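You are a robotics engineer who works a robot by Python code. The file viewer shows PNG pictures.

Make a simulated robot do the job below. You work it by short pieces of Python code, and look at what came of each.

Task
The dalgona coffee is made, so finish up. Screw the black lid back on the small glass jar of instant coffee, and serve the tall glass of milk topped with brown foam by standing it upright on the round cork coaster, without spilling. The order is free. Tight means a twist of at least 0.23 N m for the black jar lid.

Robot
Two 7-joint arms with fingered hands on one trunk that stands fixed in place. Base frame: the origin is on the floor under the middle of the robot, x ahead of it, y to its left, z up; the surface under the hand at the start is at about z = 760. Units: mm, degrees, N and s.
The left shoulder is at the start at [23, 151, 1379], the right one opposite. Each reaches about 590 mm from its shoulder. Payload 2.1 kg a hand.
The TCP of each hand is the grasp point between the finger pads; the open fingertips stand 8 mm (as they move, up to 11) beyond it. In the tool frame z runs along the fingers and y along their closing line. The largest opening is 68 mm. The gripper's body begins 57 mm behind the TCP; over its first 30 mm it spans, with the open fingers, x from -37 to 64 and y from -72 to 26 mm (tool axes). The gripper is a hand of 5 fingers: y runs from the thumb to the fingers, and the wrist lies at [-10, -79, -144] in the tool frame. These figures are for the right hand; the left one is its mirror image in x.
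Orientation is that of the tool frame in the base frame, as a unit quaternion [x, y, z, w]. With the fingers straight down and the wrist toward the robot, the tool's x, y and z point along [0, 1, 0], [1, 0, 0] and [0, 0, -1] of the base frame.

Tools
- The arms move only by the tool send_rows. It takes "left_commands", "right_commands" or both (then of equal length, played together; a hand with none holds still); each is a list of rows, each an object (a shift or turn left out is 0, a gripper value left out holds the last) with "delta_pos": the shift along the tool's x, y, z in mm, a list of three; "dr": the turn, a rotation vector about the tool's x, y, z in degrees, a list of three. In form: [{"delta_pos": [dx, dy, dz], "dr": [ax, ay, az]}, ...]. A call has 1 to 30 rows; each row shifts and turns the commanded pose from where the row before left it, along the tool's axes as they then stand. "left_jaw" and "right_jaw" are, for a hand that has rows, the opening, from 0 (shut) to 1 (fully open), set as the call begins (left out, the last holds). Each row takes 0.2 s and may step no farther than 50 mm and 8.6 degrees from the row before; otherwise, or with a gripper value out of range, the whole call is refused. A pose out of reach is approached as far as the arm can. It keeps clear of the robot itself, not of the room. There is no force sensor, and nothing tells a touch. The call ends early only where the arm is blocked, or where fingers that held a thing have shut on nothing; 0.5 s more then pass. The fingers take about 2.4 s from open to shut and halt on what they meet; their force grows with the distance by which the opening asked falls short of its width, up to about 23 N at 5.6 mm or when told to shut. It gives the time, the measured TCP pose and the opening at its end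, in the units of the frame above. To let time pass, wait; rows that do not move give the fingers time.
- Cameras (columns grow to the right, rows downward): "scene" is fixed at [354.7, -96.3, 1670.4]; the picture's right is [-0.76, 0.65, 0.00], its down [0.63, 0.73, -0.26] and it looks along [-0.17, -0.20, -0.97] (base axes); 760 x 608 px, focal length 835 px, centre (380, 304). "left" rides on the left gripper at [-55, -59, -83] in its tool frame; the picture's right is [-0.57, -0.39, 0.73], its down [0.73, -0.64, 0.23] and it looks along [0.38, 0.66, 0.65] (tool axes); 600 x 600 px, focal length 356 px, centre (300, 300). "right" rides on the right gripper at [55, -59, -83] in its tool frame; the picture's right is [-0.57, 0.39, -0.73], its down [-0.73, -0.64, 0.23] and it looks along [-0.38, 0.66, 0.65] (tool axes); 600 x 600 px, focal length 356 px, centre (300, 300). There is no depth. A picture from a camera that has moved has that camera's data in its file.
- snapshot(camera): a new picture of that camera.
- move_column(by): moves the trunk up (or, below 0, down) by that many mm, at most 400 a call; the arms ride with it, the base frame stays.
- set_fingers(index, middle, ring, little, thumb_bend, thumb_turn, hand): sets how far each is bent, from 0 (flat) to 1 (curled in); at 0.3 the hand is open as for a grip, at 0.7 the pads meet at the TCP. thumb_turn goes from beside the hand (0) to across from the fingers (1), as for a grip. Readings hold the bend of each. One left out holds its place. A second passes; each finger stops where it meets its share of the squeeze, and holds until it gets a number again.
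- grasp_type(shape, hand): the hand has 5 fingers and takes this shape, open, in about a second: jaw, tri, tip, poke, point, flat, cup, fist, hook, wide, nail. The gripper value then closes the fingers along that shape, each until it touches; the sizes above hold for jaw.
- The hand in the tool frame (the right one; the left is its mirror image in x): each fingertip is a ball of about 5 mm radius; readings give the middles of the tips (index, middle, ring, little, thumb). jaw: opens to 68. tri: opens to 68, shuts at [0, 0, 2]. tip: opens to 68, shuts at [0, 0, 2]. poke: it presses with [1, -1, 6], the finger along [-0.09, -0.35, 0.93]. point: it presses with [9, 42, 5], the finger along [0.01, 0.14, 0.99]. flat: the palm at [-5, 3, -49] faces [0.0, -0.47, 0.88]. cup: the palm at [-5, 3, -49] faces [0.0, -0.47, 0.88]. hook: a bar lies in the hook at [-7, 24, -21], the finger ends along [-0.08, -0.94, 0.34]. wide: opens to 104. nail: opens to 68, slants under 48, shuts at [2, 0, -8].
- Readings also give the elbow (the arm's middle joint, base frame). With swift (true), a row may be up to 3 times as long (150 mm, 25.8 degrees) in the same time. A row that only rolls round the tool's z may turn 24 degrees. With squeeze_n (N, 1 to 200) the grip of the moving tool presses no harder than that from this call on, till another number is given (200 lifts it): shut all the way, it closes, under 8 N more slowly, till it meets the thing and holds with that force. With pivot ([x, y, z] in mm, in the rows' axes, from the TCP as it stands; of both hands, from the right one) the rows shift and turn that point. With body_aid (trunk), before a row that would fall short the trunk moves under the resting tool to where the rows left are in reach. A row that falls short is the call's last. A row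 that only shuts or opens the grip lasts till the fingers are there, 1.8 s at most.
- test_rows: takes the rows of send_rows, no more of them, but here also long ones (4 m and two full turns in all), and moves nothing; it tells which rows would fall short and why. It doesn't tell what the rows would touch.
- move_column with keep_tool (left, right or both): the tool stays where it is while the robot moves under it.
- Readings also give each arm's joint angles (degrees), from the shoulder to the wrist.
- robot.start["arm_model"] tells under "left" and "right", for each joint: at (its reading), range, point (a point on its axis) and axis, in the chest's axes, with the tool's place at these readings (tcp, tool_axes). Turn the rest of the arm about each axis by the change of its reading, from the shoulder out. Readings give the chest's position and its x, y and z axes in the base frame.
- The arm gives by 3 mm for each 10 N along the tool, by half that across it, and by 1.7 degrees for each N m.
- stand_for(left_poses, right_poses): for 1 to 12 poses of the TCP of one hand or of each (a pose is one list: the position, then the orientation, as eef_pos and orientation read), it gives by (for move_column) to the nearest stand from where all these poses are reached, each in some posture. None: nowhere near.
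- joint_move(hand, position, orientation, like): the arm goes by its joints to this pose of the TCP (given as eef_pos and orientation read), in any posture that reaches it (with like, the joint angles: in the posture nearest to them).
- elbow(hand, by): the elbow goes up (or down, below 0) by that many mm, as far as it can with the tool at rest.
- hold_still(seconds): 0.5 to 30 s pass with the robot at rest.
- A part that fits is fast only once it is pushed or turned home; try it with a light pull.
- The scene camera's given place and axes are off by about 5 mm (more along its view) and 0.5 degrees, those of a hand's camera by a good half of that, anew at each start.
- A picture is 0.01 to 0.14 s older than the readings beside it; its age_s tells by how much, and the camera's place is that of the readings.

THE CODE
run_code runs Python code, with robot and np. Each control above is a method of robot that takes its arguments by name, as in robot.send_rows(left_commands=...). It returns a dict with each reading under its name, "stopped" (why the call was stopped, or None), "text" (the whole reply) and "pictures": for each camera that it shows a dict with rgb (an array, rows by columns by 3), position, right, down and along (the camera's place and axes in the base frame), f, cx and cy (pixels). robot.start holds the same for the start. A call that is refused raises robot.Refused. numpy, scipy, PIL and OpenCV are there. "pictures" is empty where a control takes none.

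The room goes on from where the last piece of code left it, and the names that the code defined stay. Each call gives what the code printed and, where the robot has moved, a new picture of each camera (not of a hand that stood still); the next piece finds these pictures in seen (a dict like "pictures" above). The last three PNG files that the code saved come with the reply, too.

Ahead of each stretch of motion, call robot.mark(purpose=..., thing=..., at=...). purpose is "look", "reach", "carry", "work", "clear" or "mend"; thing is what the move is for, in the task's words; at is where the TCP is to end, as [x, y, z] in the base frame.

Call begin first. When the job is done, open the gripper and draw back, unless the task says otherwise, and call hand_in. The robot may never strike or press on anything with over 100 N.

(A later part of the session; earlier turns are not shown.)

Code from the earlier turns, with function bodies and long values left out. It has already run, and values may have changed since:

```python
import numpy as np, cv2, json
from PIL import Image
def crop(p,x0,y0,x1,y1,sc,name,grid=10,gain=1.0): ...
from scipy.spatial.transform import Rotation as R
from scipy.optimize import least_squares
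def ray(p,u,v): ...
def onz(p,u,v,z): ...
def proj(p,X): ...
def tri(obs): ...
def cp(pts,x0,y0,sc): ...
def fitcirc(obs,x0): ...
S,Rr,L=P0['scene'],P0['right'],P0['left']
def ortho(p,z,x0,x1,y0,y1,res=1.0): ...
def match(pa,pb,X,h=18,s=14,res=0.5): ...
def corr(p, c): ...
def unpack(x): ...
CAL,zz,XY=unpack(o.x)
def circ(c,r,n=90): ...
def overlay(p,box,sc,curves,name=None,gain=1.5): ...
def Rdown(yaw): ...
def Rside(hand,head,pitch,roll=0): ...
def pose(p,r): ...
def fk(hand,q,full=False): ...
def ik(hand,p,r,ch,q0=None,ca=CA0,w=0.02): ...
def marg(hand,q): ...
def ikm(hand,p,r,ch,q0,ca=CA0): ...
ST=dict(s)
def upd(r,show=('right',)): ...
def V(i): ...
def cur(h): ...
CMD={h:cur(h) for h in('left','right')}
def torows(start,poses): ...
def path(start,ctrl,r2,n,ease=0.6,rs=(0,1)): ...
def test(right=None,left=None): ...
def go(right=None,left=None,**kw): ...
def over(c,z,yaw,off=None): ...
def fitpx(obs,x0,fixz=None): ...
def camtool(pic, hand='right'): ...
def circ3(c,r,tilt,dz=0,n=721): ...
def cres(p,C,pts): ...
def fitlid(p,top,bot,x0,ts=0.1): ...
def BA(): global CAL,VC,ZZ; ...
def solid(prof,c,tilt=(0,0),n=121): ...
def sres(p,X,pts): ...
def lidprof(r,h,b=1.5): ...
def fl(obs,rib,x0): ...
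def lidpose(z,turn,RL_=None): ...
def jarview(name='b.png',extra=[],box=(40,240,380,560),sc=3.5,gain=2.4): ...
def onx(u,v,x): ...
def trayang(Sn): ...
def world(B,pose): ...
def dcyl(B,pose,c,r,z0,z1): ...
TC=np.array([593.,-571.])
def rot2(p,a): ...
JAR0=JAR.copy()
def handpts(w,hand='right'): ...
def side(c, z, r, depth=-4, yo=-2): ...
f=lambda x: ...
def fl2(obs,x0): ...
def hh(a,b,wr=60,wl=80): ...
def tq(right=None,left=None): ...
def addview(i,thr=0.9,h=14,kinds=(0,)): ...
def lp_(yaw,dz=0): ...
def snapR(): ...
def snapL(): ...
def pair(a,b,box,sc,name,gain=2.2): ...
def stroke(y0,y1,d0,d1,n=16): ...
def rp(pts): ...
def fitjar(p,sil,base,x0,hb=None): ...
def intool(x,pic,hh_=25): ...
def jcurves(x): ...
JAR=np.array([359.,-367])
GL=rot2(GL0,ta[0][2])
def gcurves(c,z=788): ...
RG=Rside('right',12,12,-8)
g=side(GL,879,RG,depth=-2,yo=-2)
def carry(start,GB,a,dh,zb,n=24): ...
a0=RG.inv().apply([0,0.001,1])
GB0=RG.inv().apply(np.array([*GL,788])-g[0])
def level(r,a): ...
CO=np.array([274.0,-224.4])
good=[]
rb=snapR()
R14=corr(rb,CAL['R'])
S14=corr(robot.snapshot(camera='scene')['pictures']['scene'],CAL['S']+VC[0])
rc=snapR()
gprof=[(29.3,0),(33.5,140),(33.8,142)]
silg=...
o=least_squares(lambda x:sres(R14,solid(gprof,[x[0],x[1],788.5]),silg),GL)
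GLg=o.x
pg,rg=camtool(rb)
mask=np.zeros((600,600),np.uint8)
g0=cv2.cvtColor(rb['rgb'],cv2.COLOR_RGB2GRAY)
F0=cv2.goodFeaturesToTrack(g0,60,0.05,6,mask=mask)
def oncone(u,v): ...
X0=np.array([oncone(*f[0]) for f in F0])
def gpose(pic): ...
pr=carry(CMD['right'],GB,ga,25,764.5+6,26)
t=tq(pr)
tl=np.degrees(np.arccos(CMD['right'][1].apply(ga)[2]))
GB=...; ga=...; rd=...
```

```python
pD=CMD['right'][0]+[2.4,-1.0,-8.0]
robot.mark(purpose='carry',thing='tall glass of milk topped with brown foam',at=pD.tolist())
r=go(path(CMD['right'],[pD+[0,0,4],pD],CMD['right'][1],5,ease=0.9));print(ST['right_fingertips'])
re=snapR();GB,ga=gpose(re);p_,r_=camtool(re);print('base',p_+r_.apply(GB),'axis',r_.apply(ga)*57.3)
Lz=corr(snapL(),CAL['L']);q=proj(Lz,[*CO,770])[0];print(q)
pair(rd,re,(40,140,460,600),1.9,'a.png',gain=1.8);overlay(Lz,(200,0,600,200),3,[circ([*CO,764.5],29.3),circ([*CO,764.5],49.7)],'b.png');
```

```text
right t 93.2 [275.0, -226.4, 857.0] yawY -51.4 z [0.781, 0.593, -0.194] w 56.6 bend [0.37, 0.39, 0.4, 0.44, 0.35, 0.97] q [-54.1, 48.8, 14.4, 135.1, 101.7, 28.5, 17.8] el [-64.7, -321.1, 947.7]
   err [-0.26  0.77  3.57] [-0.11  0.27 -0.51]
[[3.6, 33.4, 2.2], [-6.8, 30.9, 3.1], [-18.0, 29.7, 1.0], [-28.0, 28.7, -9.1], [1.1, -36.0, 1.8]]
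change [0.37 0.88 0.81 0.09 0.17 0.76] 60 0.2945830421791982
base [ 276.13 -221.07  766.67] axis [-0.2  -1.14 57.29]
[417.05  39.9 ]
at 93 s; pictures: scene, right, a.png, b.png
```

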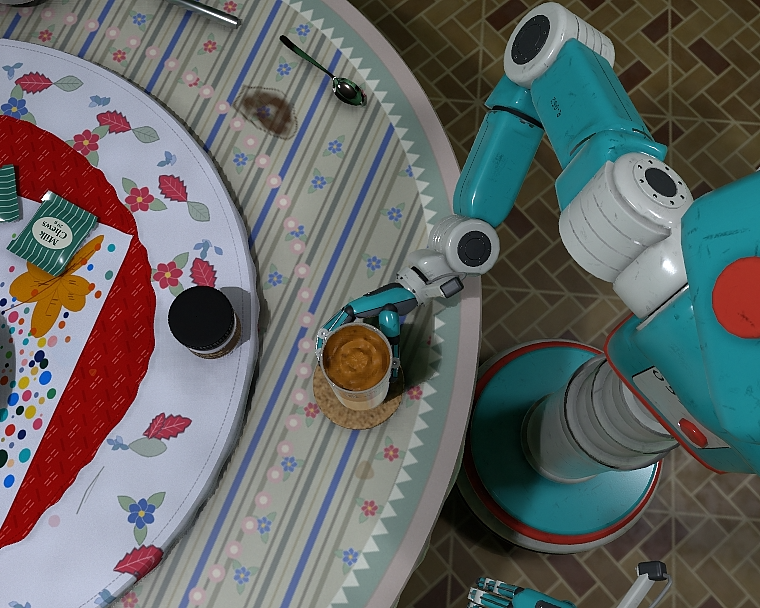

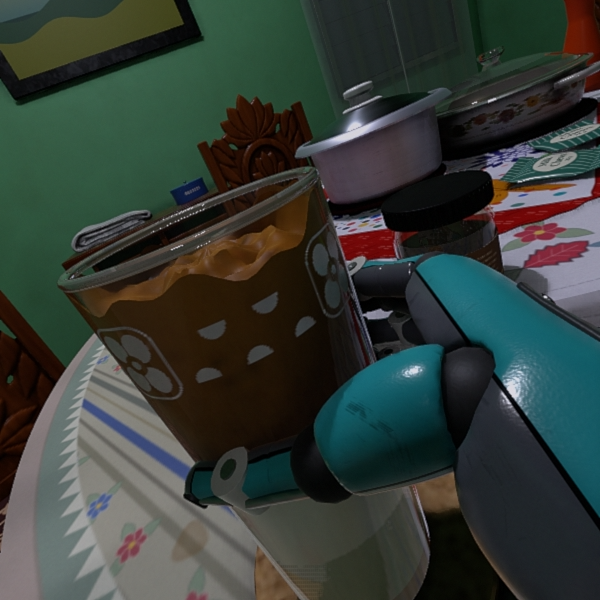

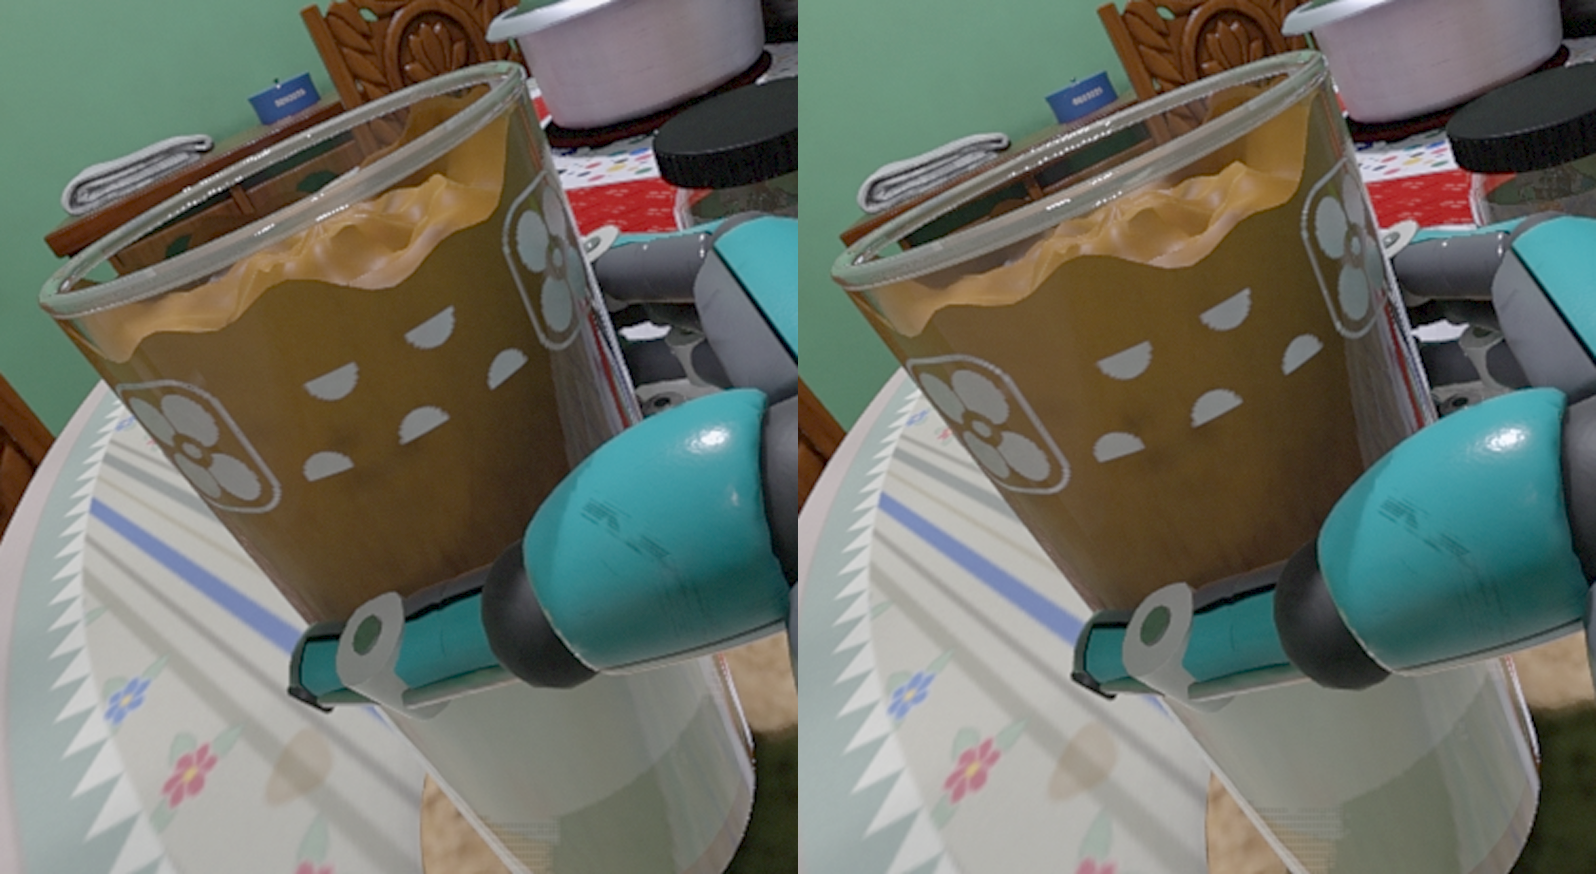

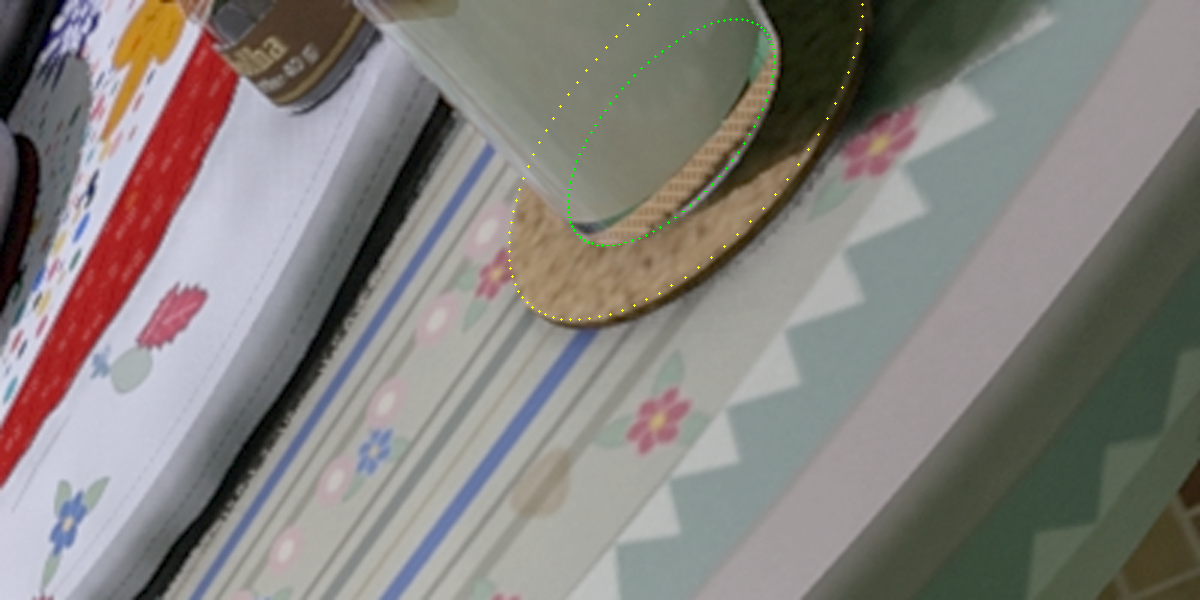

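```python
p0,r0=CMD['right'];f37=np.array([np.cos(np.radians(37)),np.sin(np.radians(37)),0])
pe=np.array([195,-320,890.])
pr=path(CMD['right'],[p0-55*f37+[0,0,5],pe],R.from_euler('z',15,degrees=True)*r0,10,ease=0.8)
cl=[round(dcyl(handpts(94),q,CO,33.5,765,907)) for q in pr];t=tq(pr);print(cl,t)
assert t==['every row is in reach']
robot.mark(purpose='clear',thing='tall glass of milk topped with brown foam',at=pe.tolist())
r=go([CMD['right']],right_jaw=0.9)
if ST['right_gripper_width']>85: r=go(pr)
S16=corr(robot.snapshot(camera='scene')['pictures']['scene'],CAL['S']+VC[0]);print(trayang(S16))
overlay(S16,(150,260,440,450),4,gcurves(CO,765)+[circ([*JAR0,855.5],32),circ([*CO,764.5],49.7)],'b.png',gain=1.5)
Image.fromarray(np.hstack([S['rgb'],S16['rgb']])).save('a.png')
```

```text
[4, 12, 21, 31, 43, 56, 69, 82, 91, 97] ['every row is in reach']
right t 94.7 [273.8, -227.2, 855.7] yawY -51.4 z [0.781, 0.594, -0.192] w 95.5 bend [0.18, 0.19, 0.17, 0.08, 0.0, 1.0] q [-54.0, 48.6, 14.1, 134.8, 101.0, 28.4, 18.3] el [-62.5, -318.8, 947.1]
   err [-1.46 -0.03  2.27] [ 0.01  0.22 -0.46]
right t 97.1 [193.1, -318.3, 892.8] yawY -36.6 z [0.604, 0.773, -0.194] w 95.4 bend [0.18, 0.19, 0.17, 0.05, 0.0, 1.0] q [-66.2, 30.8, 54.2, 114.5, -13.1, 42.5, 147.1] el [-116.2, -276.7, 970.3]
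   err [-1.9  1.7  2.8] [-0.    0.44 -0.74]
(array([ 593.64, -571.26,   -2.87]), 11, np.float64(0.38034702124935454))
at 97 s; pictures: scene, right, b.png, a.png
```

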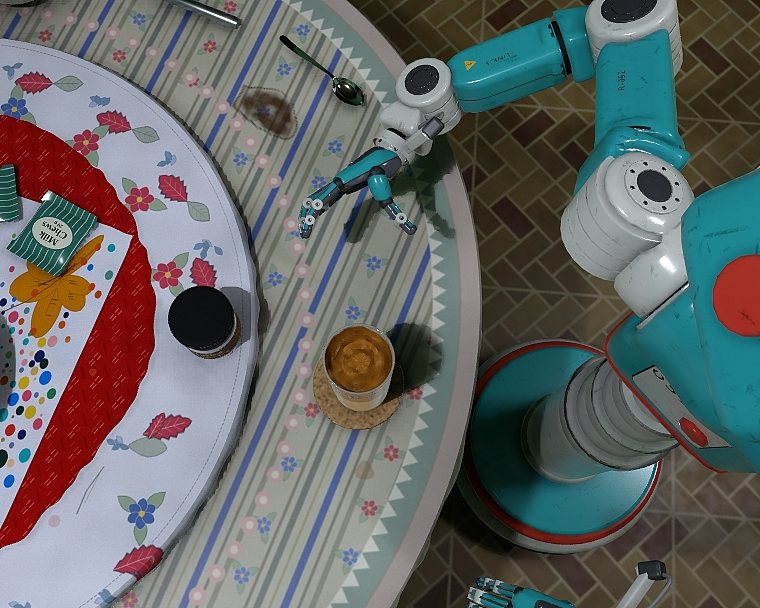

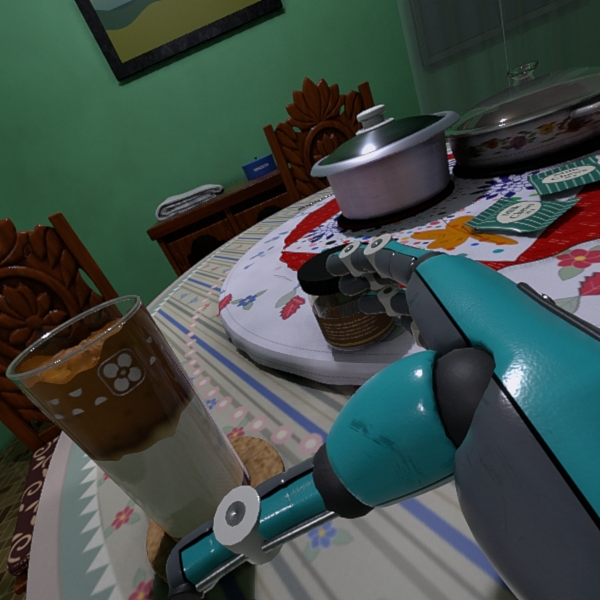

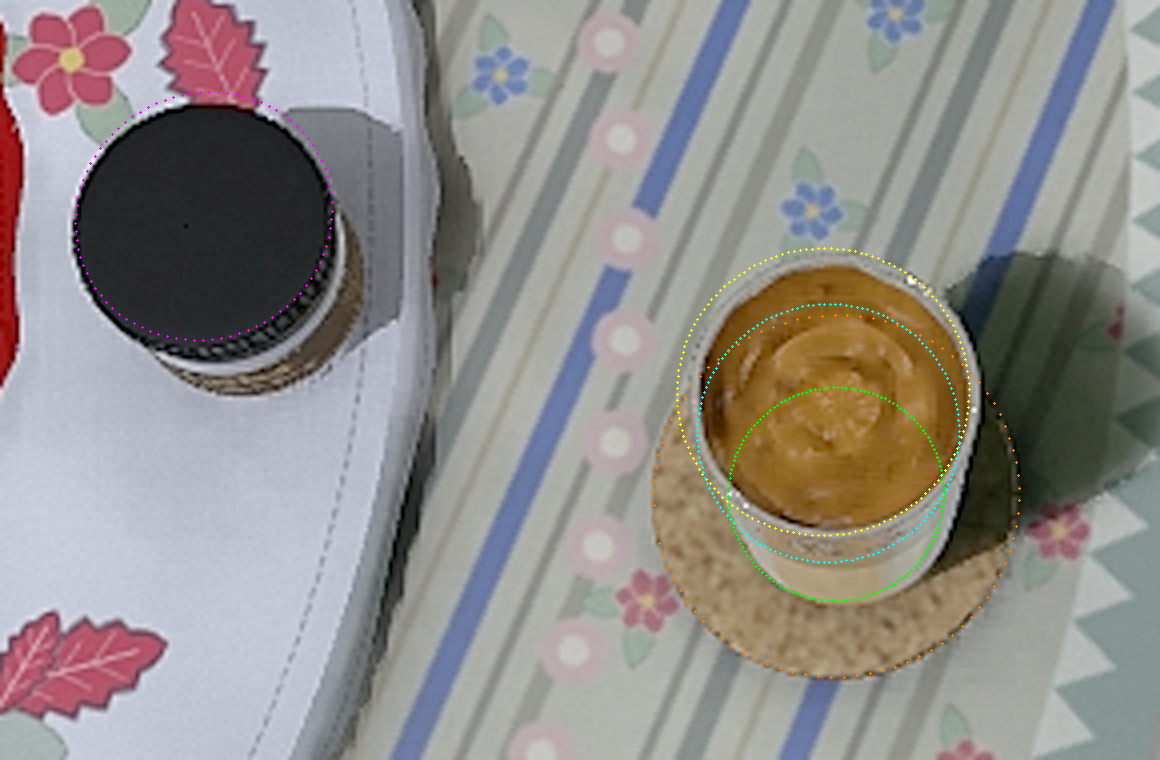

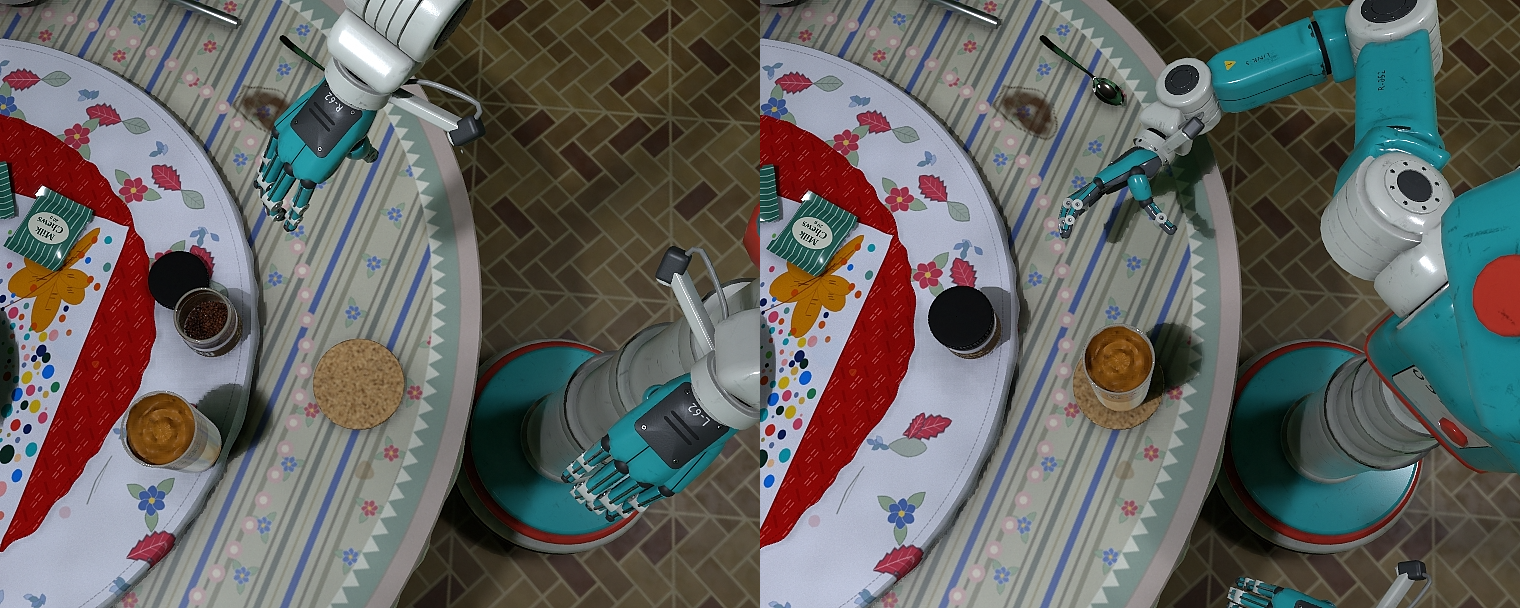

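Request:
hand_in()

```text
Handed in.
```

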